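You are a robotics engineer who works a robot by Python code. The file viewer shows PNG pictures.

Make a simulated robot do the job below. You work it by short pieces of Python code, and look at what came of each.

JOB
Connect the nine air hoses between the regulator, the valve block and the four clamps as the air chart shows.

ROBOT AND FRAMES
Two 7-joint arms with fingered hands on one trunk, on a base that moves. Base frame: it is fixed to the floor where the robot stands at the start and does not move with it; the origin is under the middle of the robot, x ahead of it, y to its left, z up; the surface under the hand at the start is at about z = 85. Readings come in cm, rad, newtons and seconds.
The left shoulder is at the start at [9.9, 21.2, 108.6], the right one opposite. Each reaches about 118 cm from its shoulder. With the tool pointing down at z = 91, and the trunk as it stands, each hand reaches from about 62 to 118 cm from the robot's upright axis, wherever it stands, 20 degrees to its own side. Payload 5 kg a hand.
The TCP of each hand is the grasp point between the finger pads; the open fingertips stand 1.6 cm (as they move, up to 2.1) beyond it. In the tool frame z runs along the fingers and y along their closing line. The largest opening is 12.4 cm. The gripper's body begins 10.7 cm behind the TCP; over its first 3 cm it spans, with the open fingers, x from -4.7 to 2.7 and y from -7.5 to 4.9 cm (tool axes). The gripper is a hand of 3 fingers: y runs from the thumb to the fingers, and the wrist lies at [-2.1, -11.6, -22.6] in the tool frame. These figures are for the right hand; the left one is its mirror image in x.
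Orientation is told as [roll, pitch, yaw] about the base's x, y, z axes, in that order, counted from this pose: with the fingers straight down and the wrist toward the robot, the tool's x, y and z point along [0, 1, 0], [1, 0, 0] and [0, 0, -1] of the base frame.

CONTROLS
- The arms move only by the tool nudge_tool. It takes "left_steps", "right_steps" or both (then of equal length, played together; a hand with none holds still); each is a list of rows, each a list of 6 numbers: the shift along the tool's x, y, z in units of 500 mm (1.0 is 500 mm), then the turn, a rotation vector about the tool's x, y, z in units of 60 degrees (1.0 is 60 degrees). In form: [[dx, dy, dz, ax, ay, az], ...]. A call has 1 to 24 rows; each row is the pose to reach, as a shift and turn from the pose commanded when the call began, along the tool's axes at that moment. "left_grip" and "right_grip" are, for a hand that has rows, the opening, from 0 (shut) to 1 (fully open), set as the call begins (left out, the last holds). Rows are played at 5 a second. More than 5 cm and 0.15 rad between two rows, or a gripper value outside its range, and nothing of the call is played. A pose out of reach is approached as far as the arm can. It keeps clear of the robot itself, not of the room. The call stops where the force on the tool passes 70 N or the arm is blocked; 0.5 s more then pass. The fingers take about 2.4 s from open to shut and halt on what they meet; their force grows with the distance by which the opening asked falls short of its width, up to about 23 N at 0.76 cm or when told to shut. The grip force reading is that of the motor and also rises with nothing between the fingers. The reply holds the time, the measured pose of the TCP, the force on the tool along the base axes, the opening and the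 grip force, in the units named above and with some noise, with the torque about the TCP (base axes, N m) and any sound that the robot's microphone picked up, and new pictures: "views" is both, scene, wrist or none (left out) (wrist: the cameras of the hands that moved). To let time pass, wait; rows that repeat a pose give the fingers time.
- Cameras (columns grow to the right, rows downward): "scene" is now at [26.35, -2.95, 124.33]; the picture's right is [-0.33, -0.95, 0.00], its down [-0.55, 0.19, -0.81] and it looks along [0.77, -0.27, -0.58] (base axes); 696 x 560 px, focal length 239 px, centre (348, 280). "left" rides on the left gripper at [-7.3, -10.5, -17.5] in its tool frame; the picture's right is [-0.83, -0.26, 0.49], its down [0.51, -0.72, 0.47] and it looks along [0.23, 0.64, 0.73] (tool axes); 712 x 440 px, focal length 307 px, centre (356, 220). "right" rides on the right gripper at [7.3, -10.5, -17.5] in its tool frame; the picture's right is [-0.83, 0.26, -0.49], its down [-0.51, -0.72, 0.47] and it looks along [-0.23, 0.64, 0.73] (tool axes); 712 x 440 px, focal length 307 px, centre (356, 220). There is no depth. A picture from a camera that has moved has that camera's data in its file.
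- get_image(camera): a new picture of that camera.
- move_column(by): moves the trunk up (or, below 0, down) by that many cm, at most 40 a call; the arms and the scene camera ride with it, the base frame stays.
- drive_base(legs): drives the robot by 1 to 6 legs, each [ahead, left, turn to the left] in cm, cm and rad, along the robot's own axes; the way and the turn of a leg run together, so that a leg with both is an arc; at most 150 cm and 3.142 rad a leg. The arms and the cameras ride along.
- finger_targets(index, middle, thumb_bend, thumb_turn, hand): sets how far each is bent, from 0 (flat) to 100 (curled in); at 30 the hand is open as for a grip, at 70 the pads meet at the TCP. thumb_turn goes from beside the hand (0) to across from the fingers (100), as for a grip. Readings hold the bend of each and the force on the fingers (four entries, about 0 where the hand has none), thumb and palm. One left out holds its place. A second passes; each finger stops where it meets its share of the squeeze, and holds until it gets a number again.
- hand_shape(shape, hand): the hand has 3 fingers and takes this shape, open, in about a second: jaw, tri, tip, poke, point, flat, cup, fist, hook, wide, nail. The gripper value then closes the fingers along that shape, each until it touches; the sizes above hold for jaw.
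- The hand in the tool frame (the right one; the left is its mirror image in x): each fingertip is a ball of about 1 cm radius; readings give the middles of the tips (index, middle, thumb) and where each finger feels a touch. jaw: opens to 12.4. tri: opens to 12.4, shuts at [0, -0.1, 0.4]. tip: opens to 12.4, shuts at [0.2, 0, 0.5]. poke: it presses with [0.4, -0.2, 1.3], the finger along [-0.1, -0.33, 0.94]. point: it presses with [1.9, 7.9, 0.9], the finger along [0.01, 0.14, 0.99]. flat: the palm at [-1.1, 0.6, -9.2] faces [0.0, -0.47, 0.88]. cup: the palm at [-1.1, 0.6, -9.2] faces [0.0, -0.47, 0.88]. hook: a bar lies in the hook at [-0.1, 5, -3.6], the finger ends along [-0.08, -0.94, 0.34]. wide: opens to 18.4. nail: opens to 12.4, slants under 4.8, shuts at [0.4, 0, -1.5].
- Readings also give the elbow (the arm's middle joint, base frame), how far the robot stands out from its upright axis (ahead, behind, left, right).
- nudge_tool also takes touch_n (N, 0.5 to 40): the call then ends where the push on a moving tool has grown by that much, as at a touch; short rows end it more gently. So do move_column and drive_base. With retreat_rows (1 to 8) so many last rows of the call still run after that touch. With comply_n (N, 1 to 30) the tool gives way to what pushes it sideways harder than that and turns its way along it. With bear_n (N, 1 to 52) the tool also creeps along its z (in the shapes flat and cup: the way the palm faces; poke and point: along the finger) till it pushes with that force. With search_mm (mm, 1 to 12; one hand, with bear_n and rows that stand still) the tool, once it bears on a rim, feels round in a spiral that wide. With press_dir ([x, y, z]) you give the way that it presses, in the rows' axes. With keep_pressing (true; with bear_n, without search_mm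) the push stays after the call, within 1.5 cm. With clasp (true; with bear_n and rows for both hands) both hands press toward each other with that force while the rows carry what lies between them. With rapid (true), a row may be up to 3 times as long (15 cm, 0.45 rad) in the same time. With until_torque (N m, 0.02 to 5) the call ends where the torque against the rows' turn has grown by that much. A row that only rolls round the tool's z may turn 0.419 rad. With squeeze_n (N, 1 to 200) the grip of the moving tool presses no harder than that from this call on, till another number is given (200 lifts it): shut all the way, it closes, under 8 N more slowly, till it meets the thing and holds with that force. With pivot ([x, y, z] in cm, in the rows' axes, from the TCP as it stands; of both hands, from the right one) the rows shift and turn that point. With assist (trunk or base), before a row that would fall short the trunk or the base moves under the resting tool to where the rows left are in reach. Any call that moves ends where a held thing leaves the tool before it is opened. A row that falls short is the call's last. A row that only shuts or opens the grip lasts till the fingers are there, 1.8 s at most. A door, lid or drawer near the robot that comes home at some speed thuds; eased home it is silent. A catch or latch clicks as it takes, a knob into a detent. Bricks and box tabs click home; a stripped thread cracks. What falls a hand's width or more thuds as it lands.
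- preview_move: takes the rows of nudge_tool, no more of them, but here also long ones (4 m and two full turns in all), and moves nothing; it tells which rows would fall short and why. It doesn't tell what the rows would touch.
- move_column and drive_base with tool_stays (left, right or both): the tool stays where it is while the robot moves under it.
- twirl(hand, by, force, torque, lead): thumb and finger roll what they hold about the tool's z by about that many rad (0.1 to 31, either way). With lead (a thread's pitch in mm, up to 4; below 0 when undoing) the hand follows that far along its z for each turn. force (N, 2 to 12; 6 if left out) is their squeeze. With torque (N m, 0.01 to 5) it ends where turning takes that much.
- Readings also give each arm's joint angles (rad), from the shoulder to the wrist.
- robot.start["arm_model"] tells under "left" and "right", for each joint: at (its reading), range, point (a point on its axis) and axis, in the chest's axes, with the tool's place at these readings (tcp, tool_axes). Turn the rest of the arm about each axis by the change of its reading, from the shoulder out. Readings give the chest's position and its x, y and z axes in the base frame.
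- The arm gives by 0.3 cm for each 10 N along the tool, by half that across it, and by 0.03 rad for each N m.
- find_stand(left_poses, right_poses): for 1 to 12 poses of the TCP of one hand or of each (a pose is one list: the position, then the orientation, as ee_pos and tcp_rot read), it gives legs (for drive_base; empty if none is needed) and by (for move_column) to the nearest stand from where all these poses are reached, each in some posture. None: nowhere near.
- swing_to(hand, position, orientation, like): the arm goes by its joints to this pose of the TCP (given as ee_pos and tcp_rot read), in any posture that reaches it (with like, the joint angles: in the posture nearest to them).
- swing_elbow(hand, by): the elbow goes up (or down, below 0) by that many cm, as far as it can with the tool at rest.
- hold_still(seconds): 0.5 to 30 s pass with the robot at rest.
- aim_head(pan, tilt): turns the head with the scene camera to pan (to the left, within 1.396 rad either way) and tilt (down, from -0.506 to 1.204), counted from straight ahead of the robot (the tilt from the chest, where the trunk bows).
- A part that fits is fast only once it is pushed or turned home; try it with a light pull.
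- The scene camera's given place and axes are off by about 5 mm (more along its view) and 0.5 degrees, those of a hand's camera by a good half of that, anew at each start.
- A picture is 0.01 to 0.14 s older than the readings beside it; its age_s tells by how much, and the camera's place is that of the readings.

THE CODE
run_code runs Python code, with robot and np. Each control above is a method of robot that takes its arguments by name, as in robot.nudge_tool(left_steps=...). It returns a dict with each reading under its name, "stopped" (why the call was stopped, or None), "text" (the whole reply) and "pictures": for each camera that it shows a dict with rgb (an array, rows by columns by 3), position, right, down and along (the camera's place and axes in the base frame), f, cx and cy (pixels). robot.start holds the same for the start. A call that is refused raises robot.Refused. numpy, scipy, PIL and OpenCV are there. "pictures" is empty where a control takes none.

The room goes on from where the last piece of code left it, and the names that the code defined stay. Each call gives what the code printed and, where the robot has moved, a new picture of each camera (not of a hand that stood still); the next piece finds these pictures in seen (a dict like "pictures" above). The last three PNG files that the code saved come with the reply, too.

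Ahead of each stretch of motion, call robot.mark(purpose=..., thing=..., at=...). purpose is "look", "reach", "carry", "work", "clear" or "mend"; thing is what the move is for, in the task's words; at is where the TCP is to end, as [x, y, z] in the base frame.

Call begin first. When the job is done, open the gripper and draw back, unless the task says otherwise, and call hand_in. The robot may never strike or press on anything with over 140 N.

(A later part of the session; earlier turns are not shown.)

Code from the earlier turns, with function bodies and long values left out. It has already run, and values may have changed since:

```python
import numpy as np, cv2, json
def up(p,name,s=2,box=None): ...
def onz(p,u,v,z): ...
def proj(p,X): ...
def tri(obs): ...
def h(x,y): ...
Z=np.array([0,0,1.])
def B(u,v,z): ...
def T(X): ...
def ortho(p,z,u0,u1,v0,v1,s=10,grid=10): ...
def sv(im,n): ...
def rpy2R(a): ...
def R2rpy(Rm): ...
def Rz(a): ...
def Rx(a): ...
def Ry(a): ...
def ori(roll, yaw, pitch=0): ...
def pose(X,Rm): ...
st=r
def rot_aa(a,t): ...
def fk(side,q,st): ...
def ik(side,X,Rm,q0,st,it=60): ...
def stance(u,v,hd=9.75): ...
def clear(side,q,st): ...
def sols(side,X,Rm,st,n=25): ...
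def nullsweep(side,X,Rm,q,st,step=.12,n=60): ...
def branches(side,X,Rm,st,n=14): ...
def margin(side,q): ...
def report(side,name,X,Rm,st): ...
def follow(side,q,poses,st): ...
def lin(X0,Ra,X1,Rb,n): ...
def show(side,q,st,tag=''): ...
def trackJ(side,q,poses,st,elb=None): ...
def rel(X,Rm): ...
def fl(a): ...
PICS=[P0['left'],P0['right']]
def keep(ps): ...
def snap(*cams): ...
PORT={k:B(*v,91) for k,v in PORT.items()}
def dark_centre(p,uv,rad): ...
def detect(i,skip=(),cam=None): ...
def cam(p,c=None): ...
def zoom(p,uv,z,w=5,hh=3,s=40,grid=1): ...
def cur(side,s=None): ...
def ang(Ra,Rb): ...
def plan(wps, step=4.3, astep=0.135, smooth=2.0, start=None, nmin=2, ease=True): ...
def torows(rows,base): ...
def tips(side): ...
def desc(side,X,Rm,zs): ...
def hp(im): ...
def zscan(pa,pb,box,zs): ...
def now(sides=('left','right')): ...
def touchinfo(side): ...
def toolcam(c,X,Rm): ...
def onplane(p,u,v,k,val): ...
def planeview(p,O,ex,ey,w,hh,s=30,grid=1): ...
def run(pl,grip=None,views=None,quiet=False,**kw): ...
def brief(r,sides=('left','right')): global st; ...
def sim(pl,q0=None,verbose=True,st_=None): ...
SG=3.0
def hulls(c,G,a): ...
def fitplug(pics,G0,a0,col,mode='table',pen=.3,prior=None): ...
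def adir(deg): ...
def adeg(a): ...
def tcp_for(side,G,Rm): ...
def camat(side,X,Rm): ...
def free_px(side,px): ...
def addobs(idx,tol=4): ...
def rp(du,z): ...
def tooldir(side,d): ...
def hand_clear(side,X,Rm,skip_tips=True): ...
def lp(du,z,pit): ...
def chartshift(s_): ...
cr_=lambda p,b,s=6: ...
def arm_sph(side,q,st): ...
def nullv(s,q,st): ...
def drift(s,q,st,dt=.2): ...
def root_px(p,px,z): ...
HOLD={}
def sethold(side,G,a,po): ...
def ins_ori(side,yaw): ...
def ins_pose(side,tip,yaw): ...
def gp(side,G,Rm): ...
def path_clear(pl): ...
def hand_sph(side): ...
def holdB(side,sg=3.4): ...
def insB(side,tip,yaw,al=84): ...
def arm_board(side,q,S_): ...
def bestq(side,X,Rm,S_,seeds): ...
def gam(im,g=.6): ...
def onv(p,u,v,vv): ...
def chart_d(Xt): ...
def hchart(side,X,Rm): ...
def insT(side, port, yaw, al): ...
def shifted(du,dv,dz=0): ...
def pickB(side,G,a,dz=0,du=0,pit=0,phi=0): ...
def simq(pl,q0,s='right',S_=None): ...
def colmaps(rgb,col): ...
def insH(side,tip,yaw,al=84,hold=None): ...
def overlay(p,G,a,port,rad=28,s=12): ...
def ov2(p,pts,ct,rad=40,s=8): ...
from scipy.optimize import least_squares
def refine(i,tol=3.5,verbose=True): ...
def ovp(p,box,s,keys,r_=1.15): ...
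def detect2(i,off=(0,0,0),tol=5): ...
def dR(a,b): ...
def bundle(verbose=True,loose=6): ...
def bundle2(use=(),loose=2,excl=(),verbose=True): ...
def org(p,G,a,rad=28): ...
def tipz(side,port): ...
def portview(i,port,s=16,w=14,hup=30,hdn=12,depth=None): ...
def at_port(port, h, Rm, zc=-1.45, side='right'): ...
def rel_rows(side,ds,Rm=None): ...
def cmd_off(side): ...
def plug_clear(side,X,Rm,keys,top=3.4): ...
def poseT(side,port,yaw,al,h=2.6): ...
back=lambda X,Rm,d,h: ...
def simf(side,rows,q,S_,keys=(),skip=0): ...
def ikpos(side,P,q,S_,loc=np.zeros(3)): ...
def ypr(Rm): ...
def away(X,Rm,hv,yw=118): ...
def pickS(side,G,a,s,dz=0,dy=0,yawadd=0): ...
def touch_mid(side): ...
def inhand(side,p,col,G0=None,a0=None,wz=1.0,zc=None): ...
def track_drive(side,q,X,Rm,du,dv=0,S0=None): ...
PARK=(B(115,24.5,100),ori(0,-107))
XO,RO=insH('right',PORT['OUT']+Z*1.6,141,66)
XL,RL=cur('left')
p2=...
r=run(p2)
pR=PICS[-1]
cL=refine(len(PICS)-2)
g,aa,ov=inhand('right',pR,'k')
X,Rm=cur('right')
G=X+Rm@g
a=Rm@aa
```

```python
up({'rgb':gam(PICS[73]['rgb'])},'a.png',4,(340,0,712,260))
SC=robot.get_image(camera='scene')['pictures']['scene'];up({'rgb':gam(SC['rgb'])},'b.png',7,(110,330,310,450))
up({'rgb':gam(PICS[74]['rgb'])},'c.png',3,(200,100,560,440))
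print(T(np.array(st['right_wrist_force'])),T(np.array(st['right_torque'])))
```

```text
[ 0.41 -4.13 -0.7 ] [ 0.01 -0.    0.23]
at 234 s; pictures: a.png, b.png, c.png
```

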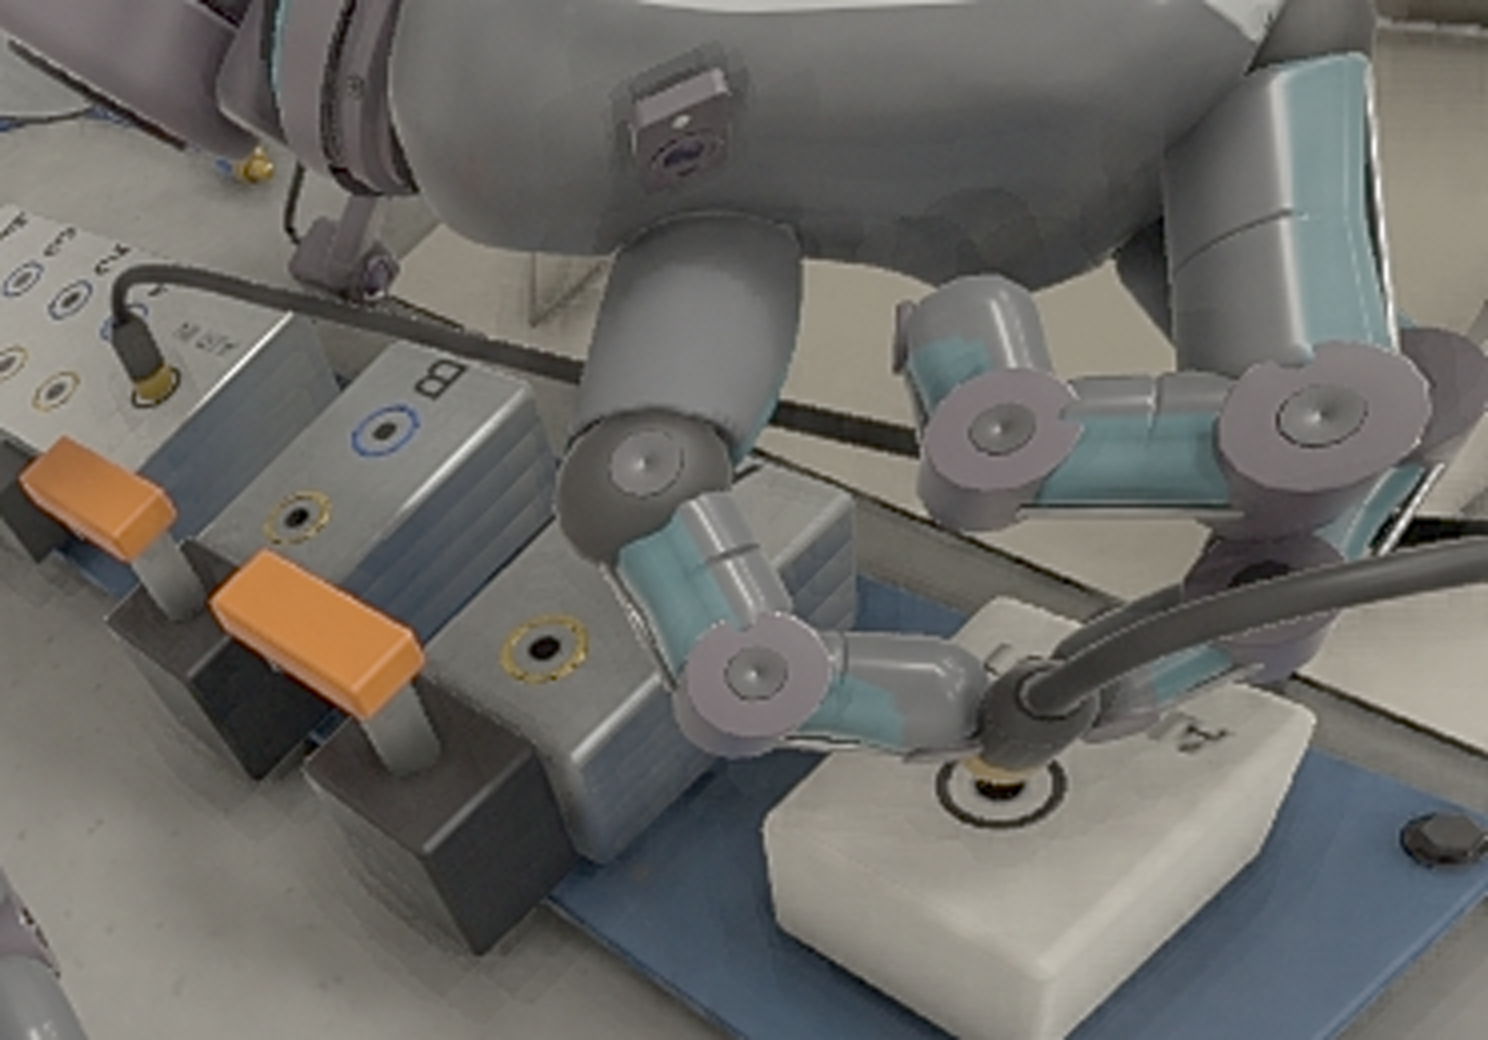

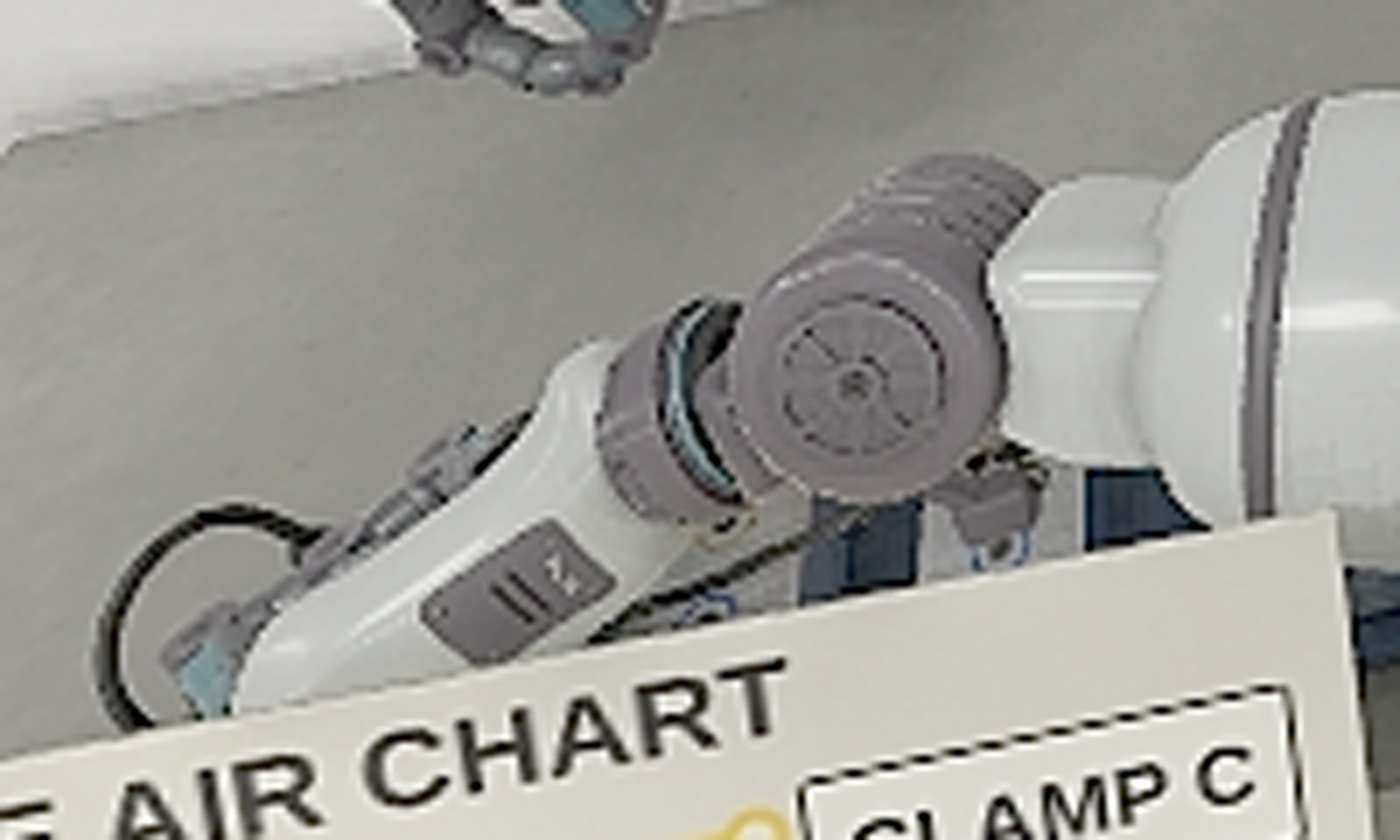

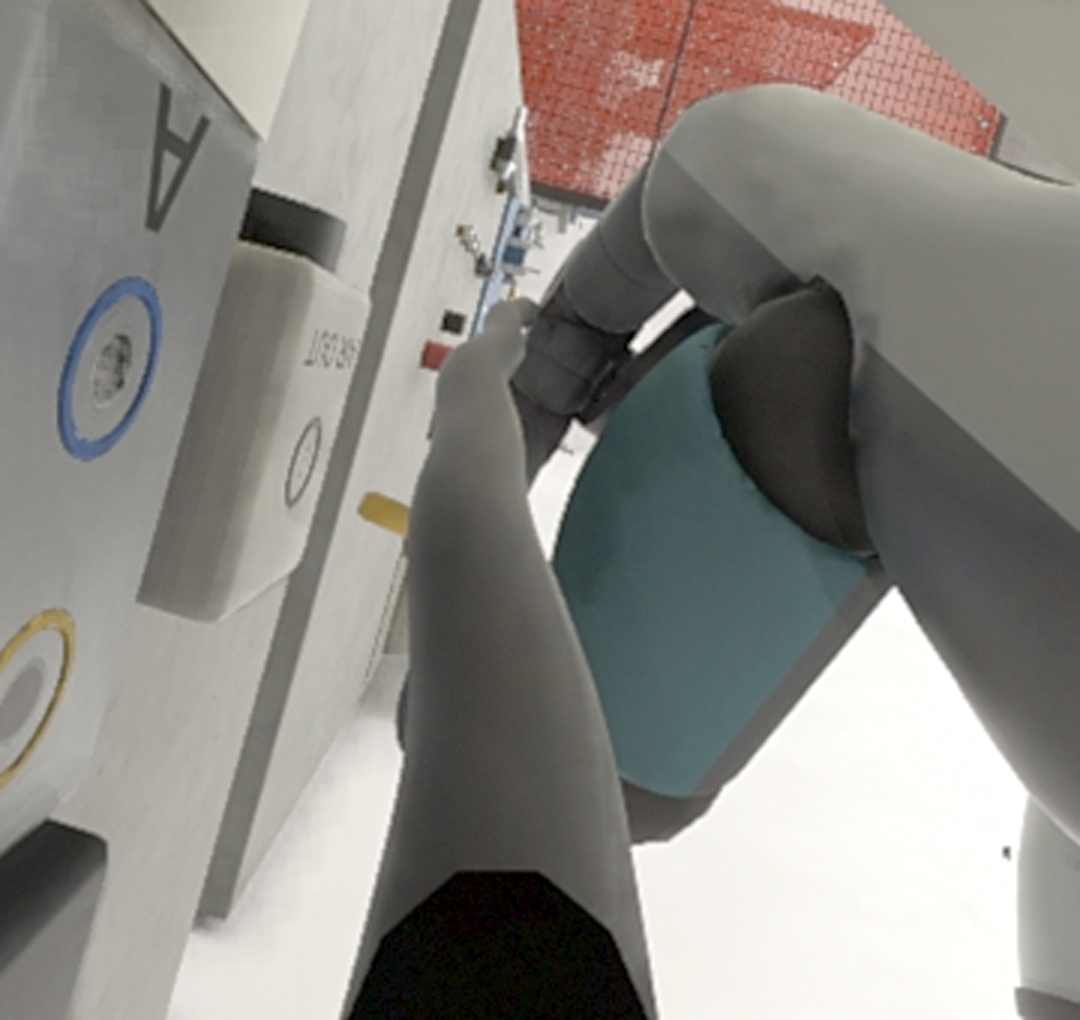

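```python
cR=refine(74,6)
def solve_plug(obs,side,sp=3.1,a0=None,wa=.15,wp=.12):
    # obs: (cam,(u,v),s) points on the plug's axis at s cm from the tip
    X,Rm=cur(side);m=touch_mid(side);m=X+Rm@m;a0=Rm@np.array([1.,0,0]) if a0 is None else a0
    def res(x):
        a=x[3:]/np.linalg.norm(x[3:]);rr=[(proj(c,x[:3]-a*s)-np.array(u))/.7 for c,u,s in obs]
        d=m-x[:3];rr+=[(d-a*(d@a))/wp,[(-(d@a)-sp)/.4],(a-a0)/wa,[(np.linalg.norm(x[3:])-1)*10]];return np.concatenate(rr)
    s=least_squares(res,np.r_[m+a0*sp,a0]);a=s.x[3:]/np.linalg.norm(s.x[3:]);print('cost %.1f'%s.cost,'tool tip',Rm.T@(s.x[:3]-X),'a',Rm.T@a);return s.x[:3],a
o_=org(pR,G,a,42)
P,a2=solve_plug([(cR,o_+np.array([1003-672,351])/8,0),(cR,o_+np.array([1125-672,385])/8,1.2),(cL,(604.5,172),4.5)],'right')
print(T(P-PORT['OUT']),T(a2),np.degrees(np.arccos(-a2[2])))
G2=P-a2*SG;sv(np.hstack([overlay(cL,G2,a2,PORT['OUT'],42,8),overlay(cR,G2,a2,PORT['OUT'],42,8)]),'a.png')
```

```text
refine 74 [ 0.62 -0.05  0.22 -0.16 -0.01 -0.07] [('yA', [0.0, 0.0])]
cost 3.8 tool tip [ 3.35 -1.34 -0.9 ] a [ 0.98 -0.19 -0.03]
[ 0.44 -0.7   1.56] [-0.12 -0.46 -0.88] 28.201952850742032
at 234 s; pictures: a.png
```

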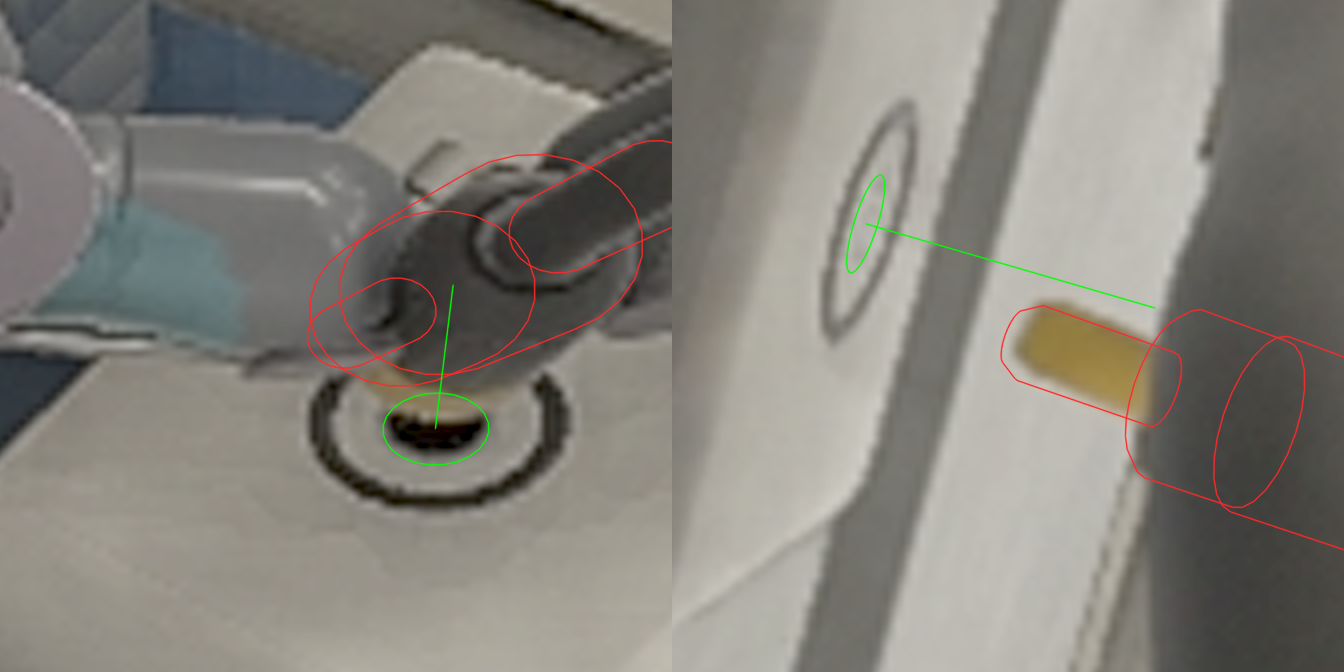

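```python
oL=org(cL,G2,a2,42)
P,a3=solve_plug([(cR,o_+np.array([1003-672,351])/8,0),(cR,o_+np.array([1125-672,385])/8,1.2),(cL,oL+np.array([540,232])/8,4.5),(cL,oL+np.array([447,335])/8,1.35)],'right',wp=.25,wa=.25)
print(T(P-PORT['OUT']),T(a3),np.degrees(np.arccos(-a3[2])))
G3=P-a3*SG;sv(np.hstack([overlay(cL,G3,a3,PORT['OUT'],42,8),overlay(cR,G3,a3,PORT['OUT'],42,8)]),'a.png')
X,Rm=cur('right');print('pinch-port',T(X+Rm@touch_mid('right')-PORT['OUT']))
```

```text
cost 6.7 tool tip [ 3.21 -0.95 -0.34] a [ 0.99 -0.07  0.1 ]
[ 0.5  -0.02  1.45] [-0.14 -0.3  -0.94] 19.208584683284442
pinch-port [0.71 0.82 4.33]
at 234 s; pictures: a.png
```

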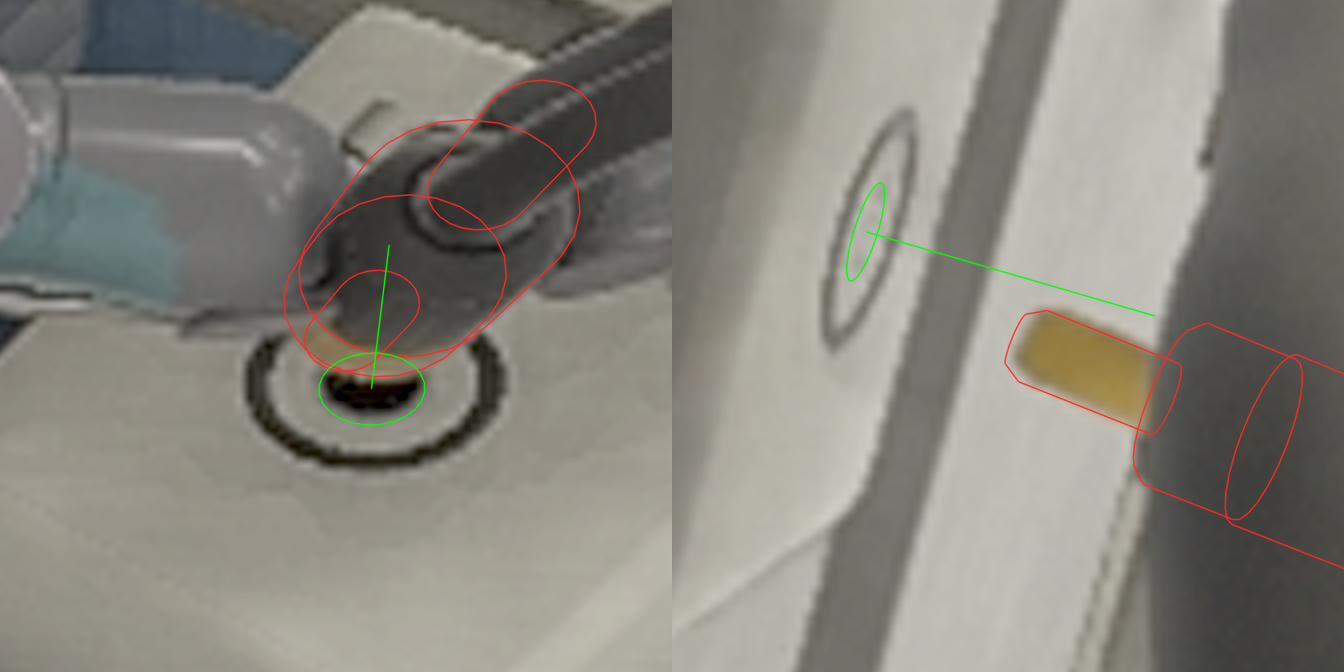

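```python
X,Rm=cur('right');d=B(-.5,-.05,-1.1)
HOLD['right']=(Rm.T@(G3+B(0,.08,.05)-X),Rm.T@a3)
r=run(rel_rows('right',[d*[1,1,.4],d]));tips('right');print(r['right_torque'])
def look2(port,rad=42,s=8,side='right'):
    global cL,cR
    snap('left','right');cL=refine(len(PICS)-2,verbose=False);cR=cam(PICS[-1])
    X,Rm=cur(side);g,aa=HOLD[side];G=X+Rm@g;a=Rm@aa;print('model tip-port',T(G+a*SG-PORT[port]),T(a))
    sv(np.hstack([overlay(cL,G,a,PORT[port],rad,s),overlay(cR,G,a,PORT[port],rad,s)]),'a.png')
look2('OUT')
```

```text
> ['right_touch: [[0.08, 0.11, -0.64], -, [0.46, -1.32, -0.9]]']
r t=234.8 tcp [97.52 30.1  94.11] F [ 0.8 -3.5  0.9] gap 0.25 grip 7.3 q [ 1.07  0.26 -1.4   1.69  1.43 -0.44 -1.88] clr [ 1.9  3.9 50.5]
right tips [ 0.62  0.85 -1.29] [ 0.18 -2.01 -1.66] world [95.96 29.52 94.08] [98.09 27.6  94.63] ff [11.0, 0.0, 0.0, 0.0, 11.3, 0.0]
[-0.03, 0.02, 0.26]
pic 75 left
pic 76 right
model tip-port [-0.27  0.21  0.31] [-0.14 -0.3  -0.94]
at 235 s; pictures: scene, right, a.png
```

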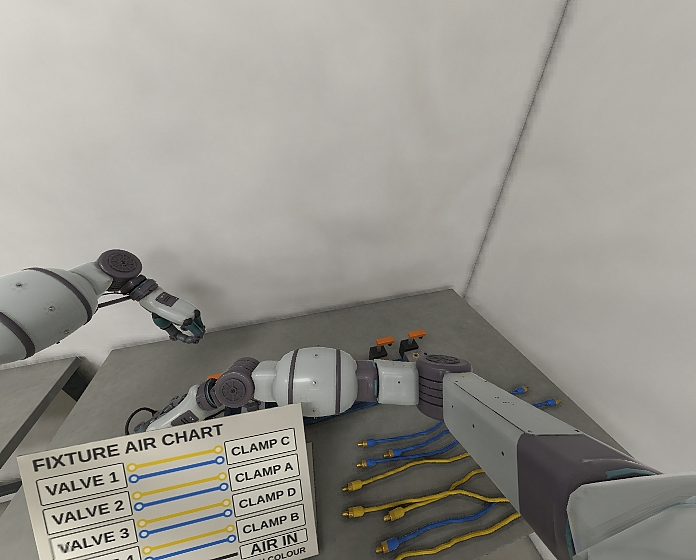

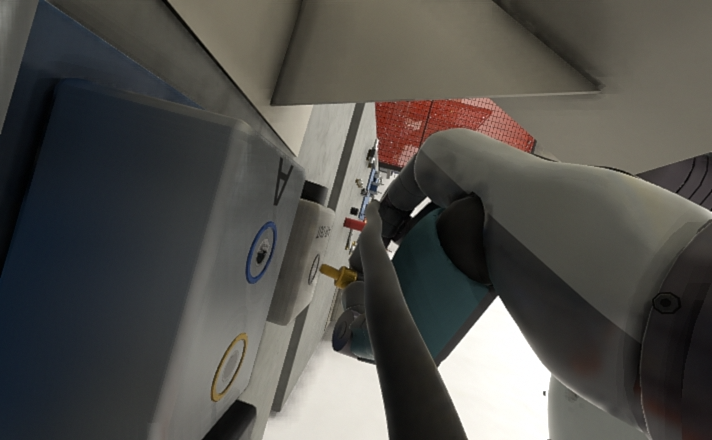

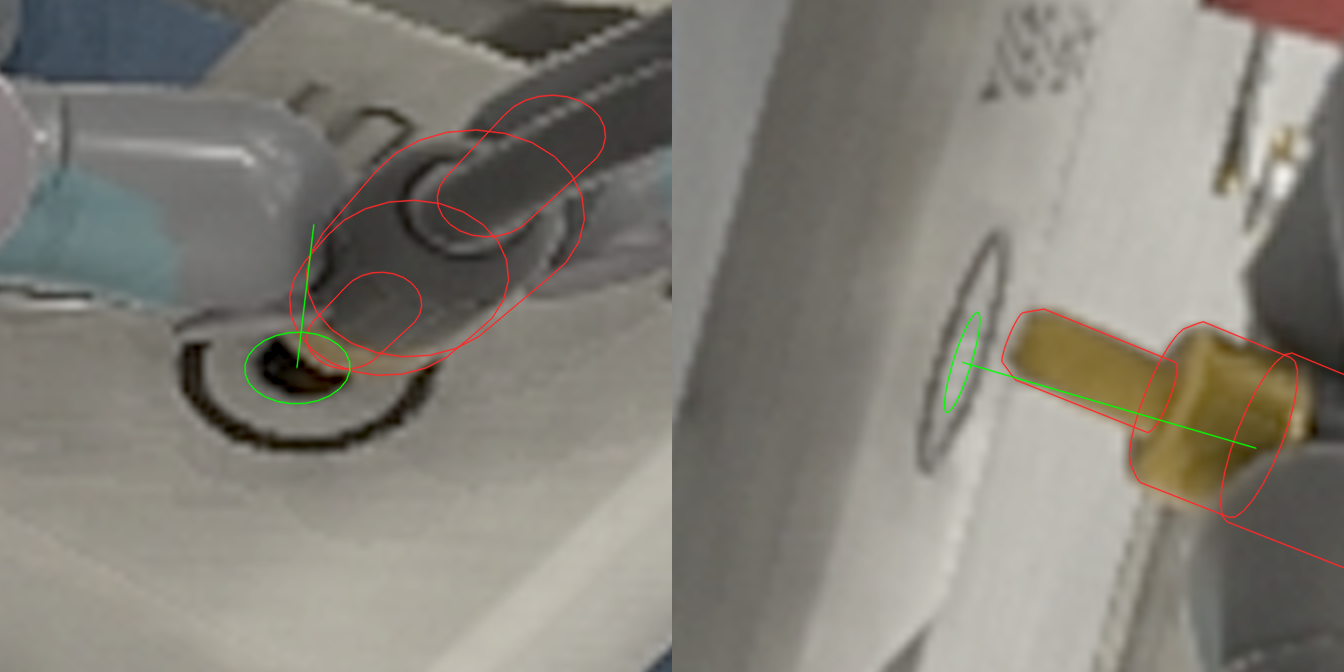

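```python
robot.mark(purpose='work',thing='push black plug into AIR OUT',at=fl(cur('right')[0]-Z*1.5))
ax=B(-.14,-.3,-.94);d0=B(.3,-.1,0)
r=run(rel_rows('right',[d0,d0+ax*.3,d0+ax*.55,d0+ax*.8,d0+ax*1.05]),touch_n=5);tips('right');print(r['right_torque'],T(cmd_off('right')))
look2('OUT')
```

```text
STOPPED: stopped in row 5 (right hand): the force on the tool changed by as much as was asked; the commanded pose now lies on the row's line, as far along as the tool got
  > ['right_touch: [[0.21, 0.13, -0.73], -, [0.35, -1.35, -0.85]]']
r t=236.6 tcp [97.75 29.78 93.4 ] F [-0.2 -2.4  0.1] gap 0.26 grip 7.5 q [ 1.06  0.26 -1.39  1.67  1.46 -0.44 -1.92] clr [ 1.8  4.2 50.5]
right tips [ 0.62  0.85 -1.29] [ 0.18 -2.01 -1.66] world [96.2  29.19 93.37] [98.33 27.28 93.92] ff [11.6, 0.0, 0.0, 0.0, 9.8, 0.1]
[-0.06, 0.03, 0.14] [0.19 0.03 0.01]
pic 77 left
pic 78 right
model tip-port [-0.03 -0.11 -0.4 ] [-0.14 -0.3  -0.94]
at 237 s; pictures: scene, right, a.png
```

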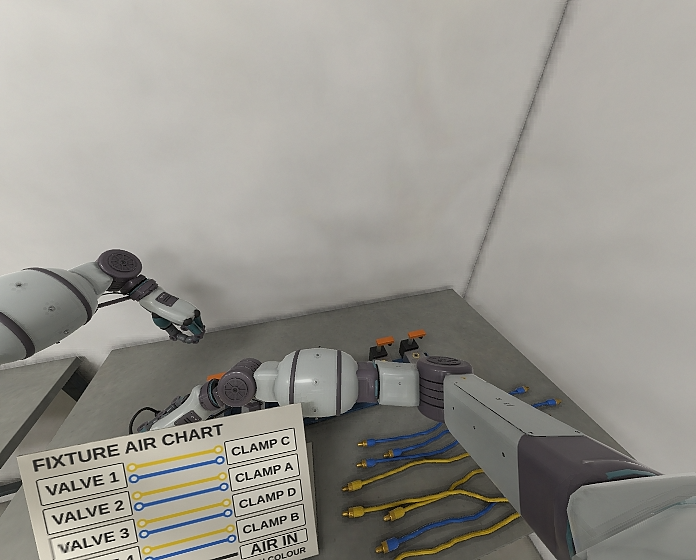

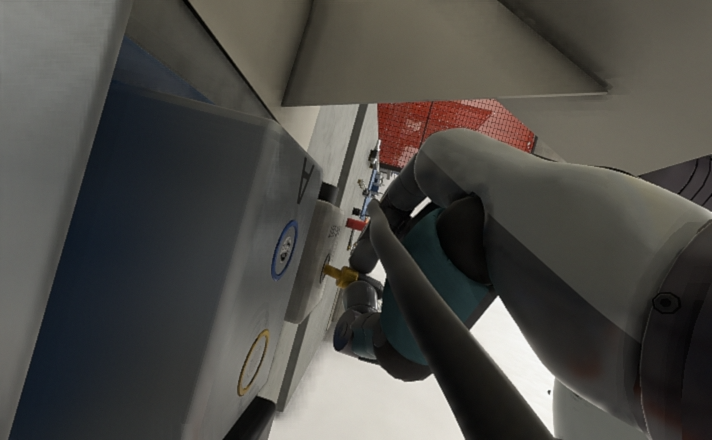

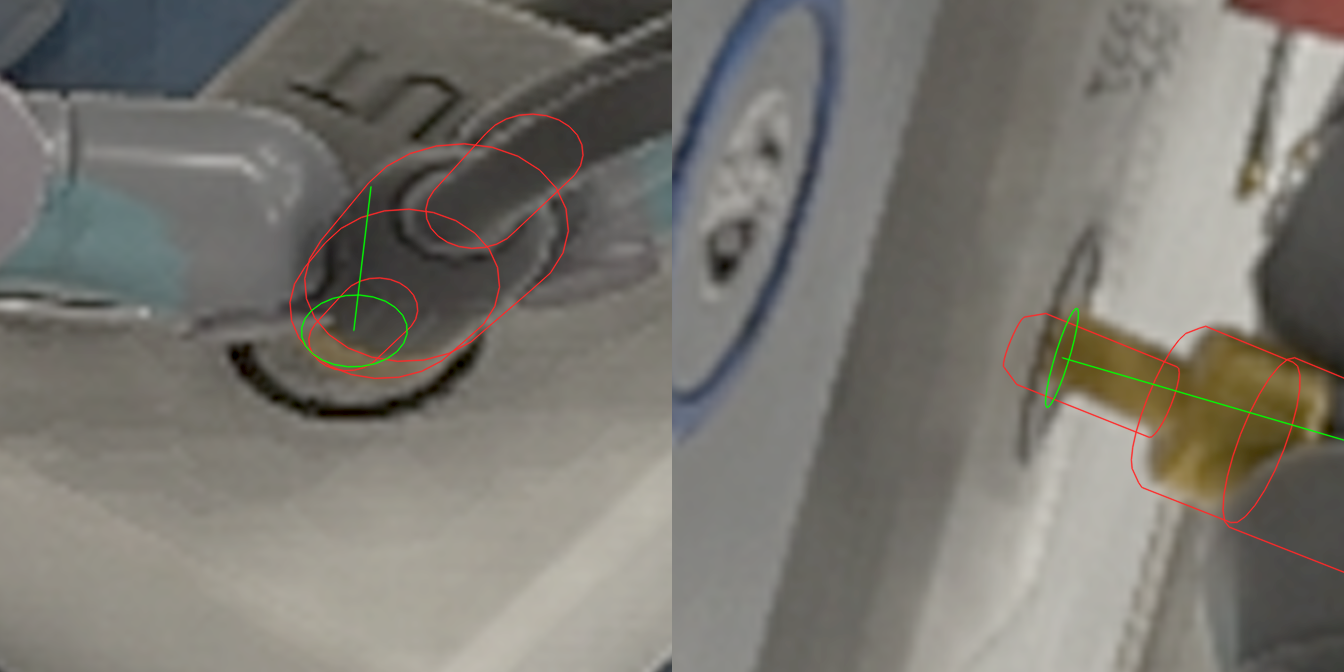

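```python
X,Rm=cur('right');print('pinch-port',T(X+Rm@touch_mid('right')-PORT['OUT']))
d=B(-.4,-.8,0)
r=run(rel_rows('right',[d*k for k in(.15,.3,.45,.6,.75,.9,1,1,1)]),bear_n=5,press_dir=tooldir('right',-Z));tips('right');print(r['right_torque'],T(cmd_off('right')))
X,Rm=cur('right');print('pinch-port',T(X+Rm@touch_mid('right')-PORT['OUT']))
HOLD['right']=(Rm.T@(PORT['OUT']+Z*(SG-.7)-X),Rm.T@-Z);look2('OUT')
```

```text
pinch-port [0.2  0.65 2.41]
  > ['right_mean force: [-1.14, 0.57, 3.7]', 'right_touch: [[0.25, 0.1, -0.69], -, [0.04, -1.24, -1.02]]']
r t=238.5 tcp [97.44 28.96 93.21] F [-0.6  1.4  4.9] gap 0.22 grip 8.1 q [ 1.05  0.28 -1.39  1.69  1.46 -0.44 -1.92] clr [ 1.6  4.  49.8]
right tips [ 0.62  0.85 -1.29] [ 0.17 -1.85 -1.59] world [95.88 28.38 93.18] [97.93 26.61 93.7 ] ff [10.5, 0.1, 0.0, 0.1, 7.4, 0.1]
[-0.05, 0.02, 0.08] [ 0.06  0.03 -0.12]
pinch-port [-0.15 -0.15  2.37]
pic 79 left
pic 80 right
model tip-port [ 0.   0.  -0.7] [ 0.  0. -1.]
at 239 s; pictures: scene, right, a.png
```

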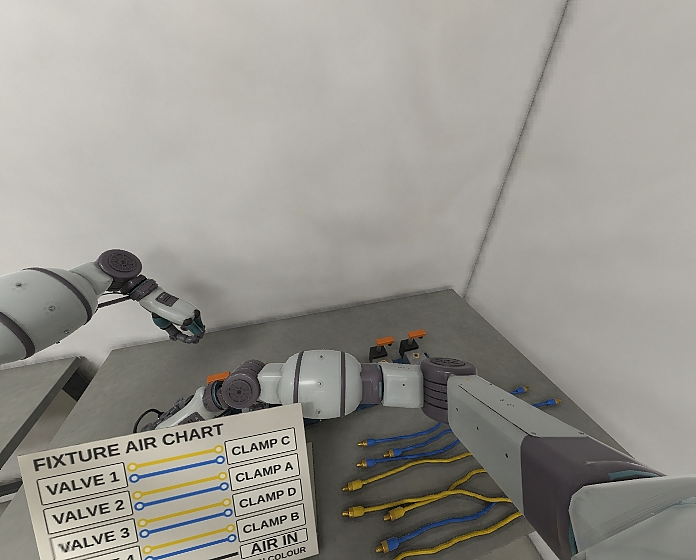

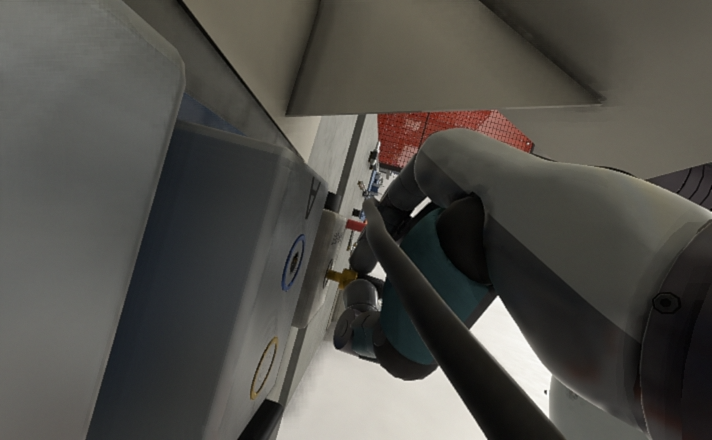

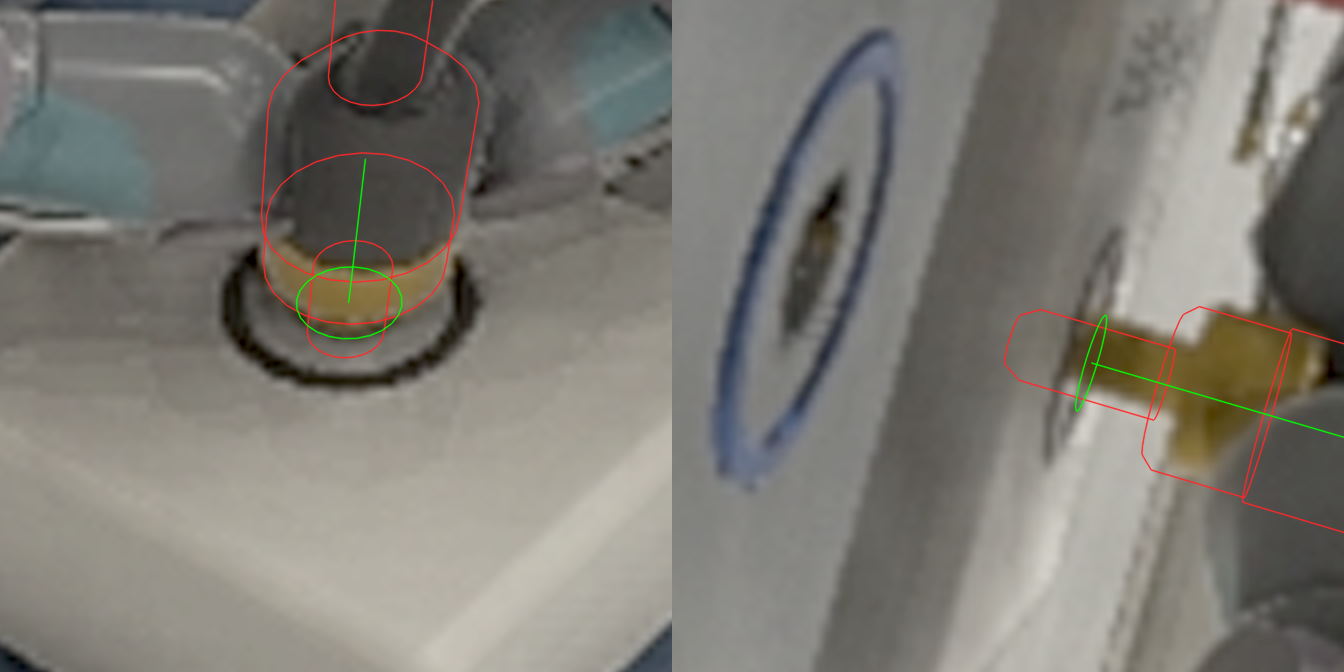

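```python
r=run(rel_rows('right',[B(.05,.1,0)]*8),grip={'right':0},squeeze_n=18,bear_n=13,press_dir=tooldir('right',-Z));tips('right');print(r['right_torque'],T(cmd_off('right')))
X,Rm=cur('right');print('pinch-port',T(X+Rm@touch_mid('right')-PORT['OUT']))
HOLD['right']=(Rm.T@(PORT['OUT']+Z*(SG-.9)-X),Rm.T@-Z);look2('OUT')
```

```text
> ['right_mean force: [-1.43, -1.48, 10.27]', 'right_touch: [[0.44, 0.2, -0.59], -, [0.18, -1.25, -0.63]]']
r t=240.3 tcp [97.44 29.12 92.97] F [-2.4 -2.3 12.3] gap 0.09 grip 17.9 q [ 1.05  0.27 -1.39  1.68  1.46 -0.44 -1.93] clr [ 1.6  4.3 49.8]
right tips [ 0.64  0.8  -1.24] [ 0.13 -1.74 -1.56] world [95.94 28.54 92.89] [97.87 26.88 93.48] ff [21.2, 0.0, 0.0, 0.0, 17.8, 0.0]
[-0.11, 0.05, 0.06] [ 0.13 -0.04 -0.64]
pinch-port [-0.09  0.16  1.87]
pic 81 left
pic 82 right
model tip-port [ 0.   0.  -0.9] [ 0.  0. -1.]
at 240 s; pictures: scene, right, a.png
```

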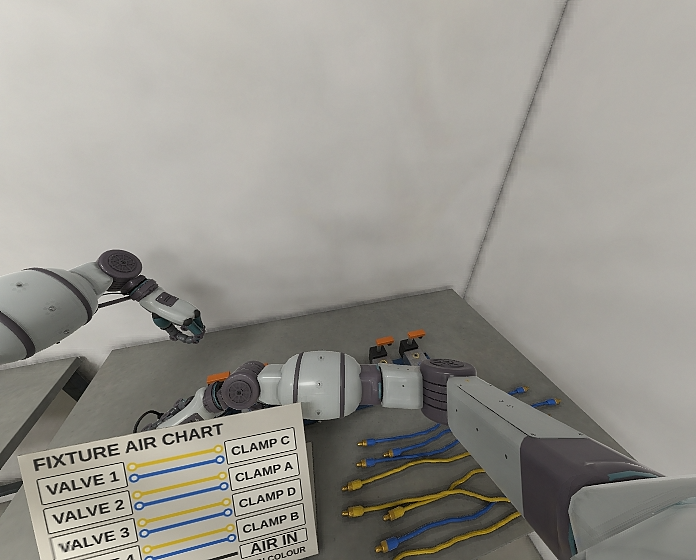

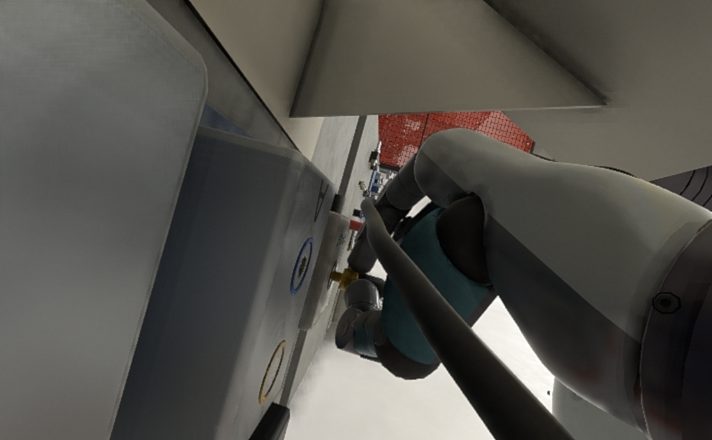

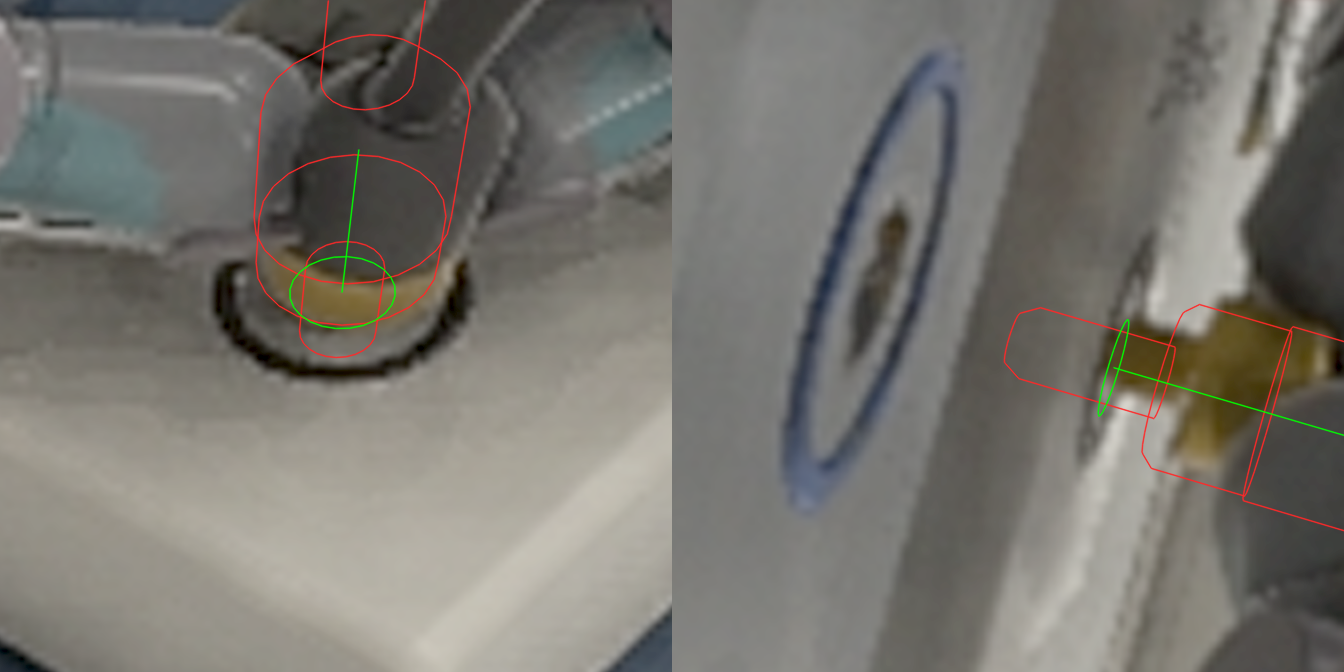

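```python
def runc(side,poses,**kw):
    # poses are absolute aims; allows for the aim standing off the measured pose
    off=cmd_off(side);off=off if np.linalg.norm(off)>.15 else off*0
    return run({side:[(X-off,R_) for X,R_ in poses]},**kw)
X,Rm=cur('right');P_=at_port('OUT',4.45,RO,-1.3);P_=(P_[0]+B(0,.1,0),RO);print(T(P_[0]),T(X))
r=runc('right',[(X-Z*.15,RO),(X-Z*.05,RO),(X+Z*.1,RO),((X+P_[0])/2,RO),P_,P_],grip={'right':.15},squeeze_n=20);tips('right');print(r['right_torque'])
X,Rm=cur('right');HOLD['right']=(Rm.T@(PORT['OUT']+Z*(SG-.7)-X),Rm.T@-Z);look2('OUT',56,6)
```

```text
[98.2  29.4  95.39] [97.44 29.12 92.97]
r t=241.9 tcp [98.19 29.45 95.45] F [ 0.4 -0.9  0.5] gap 2.14 grip 0.2 q [ 1.08  0.27 -1.38  1.71  1.42 -0.46 -1.86] clr [ 2.7  3.7 50. ]
right tips [ 0.52  2.09 -1.45] [ 0.3  -2.08 -1.71] world [95.6  29.56 95.55] [98.75 26.83 95.88] ff [0.0, 0.0, 0.0, 0.1, 0.0, 0.0]
[0.02, 0.0, 0.07]
pic 83 left
pic 84 right
model tip-port [ 0.   0.  -0.7] [ 0.  0. -1.]
at 242 s; pictures: scene, right, a.png
```

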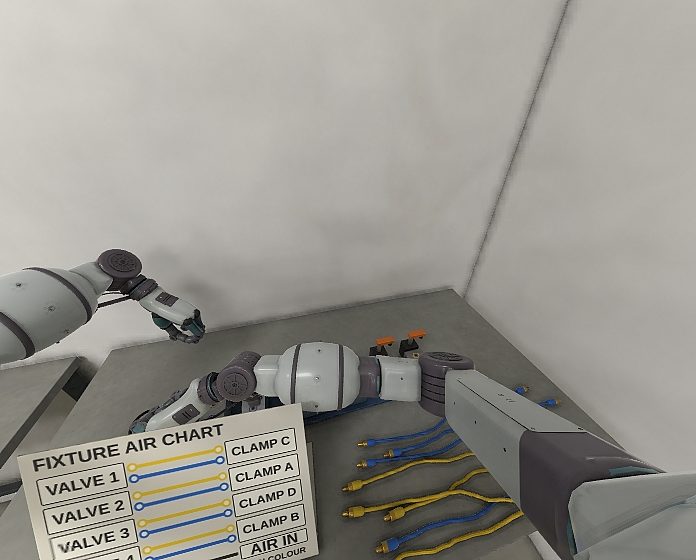

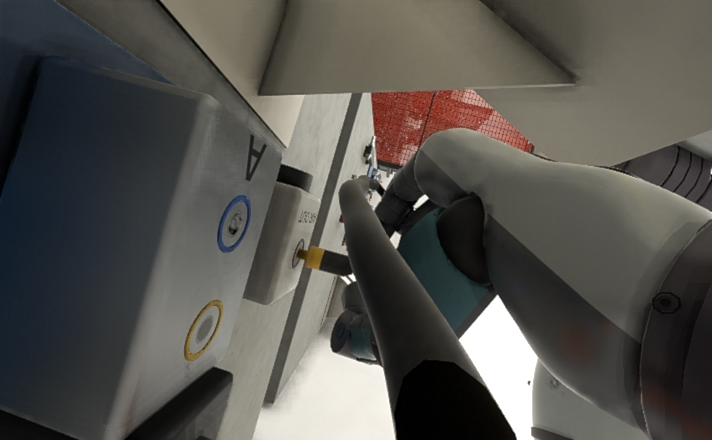

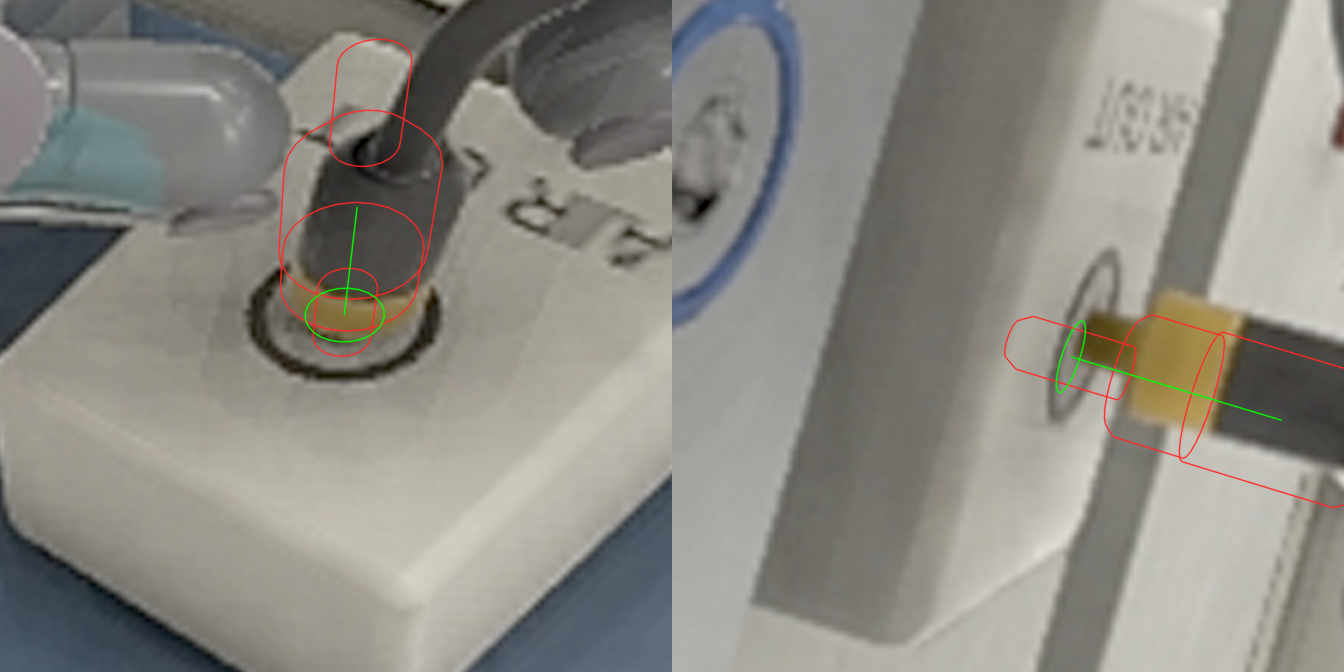

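```python
r=run(rel_rows('right',[B(-.1,.3,-.15)]*3),grip={'right':0},squeeze_n=20);tips('right')
r=run(rel_rows('right',[B(0,-.1*k,0) for k in(0,1,2,2,2,2,2,2,2)]),bear_n=24,press_dir=tooldir('right',-Z));tips('right');print(r['right_torque'],T(cmd_off('right')))
X,Rm=cur('right');HOLD['right']=(Rm.T@(PORT['OUT']+Z*(SG-1.25)-X),Rm.T@-Z);look2('OUT',56,6)
```

```text
> ['right_mean force: [-0.02, -0.75, 0.29]', 'right_touch: [[1.01, 0.28, -1.12], -, [0.97, -0.56, -1.31]]']
r t=243.2 tcp [98.09 29.71 95.38] F [ 0.1 -1.1  1.1] gap 0.0 grip 8.2 q [ 1.08  0.26 -1.38  1.7   1.41 -0.46 -1.85] clr [ 2.6  3.6 50.4]
right tips [ 0.64  1.   -1.31] [ 0.32 -1.36 -1.53] world [96.39 29.21 95.32] [98.18 27.67 95.72] ff [0.7, 0.0, 0.0, 0.1, 1.1, 0.0]
  > ['right_mean force: [0.56, 1.41, 18.92]', 'right_touch: [[0.89, 0.28, -1.3], -, [0.77, -0.69, -1.18]]', 'heard: snap']
r t=245.3 tcp [98.03 29.62 94.42] F [ 1.4  0.9 23.9] gap 0.02 grip 20.7 q [ 1.06  0.26 -1.38  1.69  1.43 -0.45 -1.89] clr [ 2.3  3.8 50.3]
right tips [ 0.63  0.84 -1.38] [ 0.28 -1.17 -1.78] world [96.42 28.97 94.4 ] [97.84 27.53 94.89] ff [17.9, 0.1, 0.0, 0.1, 12.5, 0.0]
[-0.3, 0.2, 0.01] [ 0.14 -0.07 -0.91]
pic 85 left
pic 86 right
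model tip-port [ 0.    0.   -1.25] [-0. -0. -1.]
at 245 s; pictures: scene, right, a.png
```

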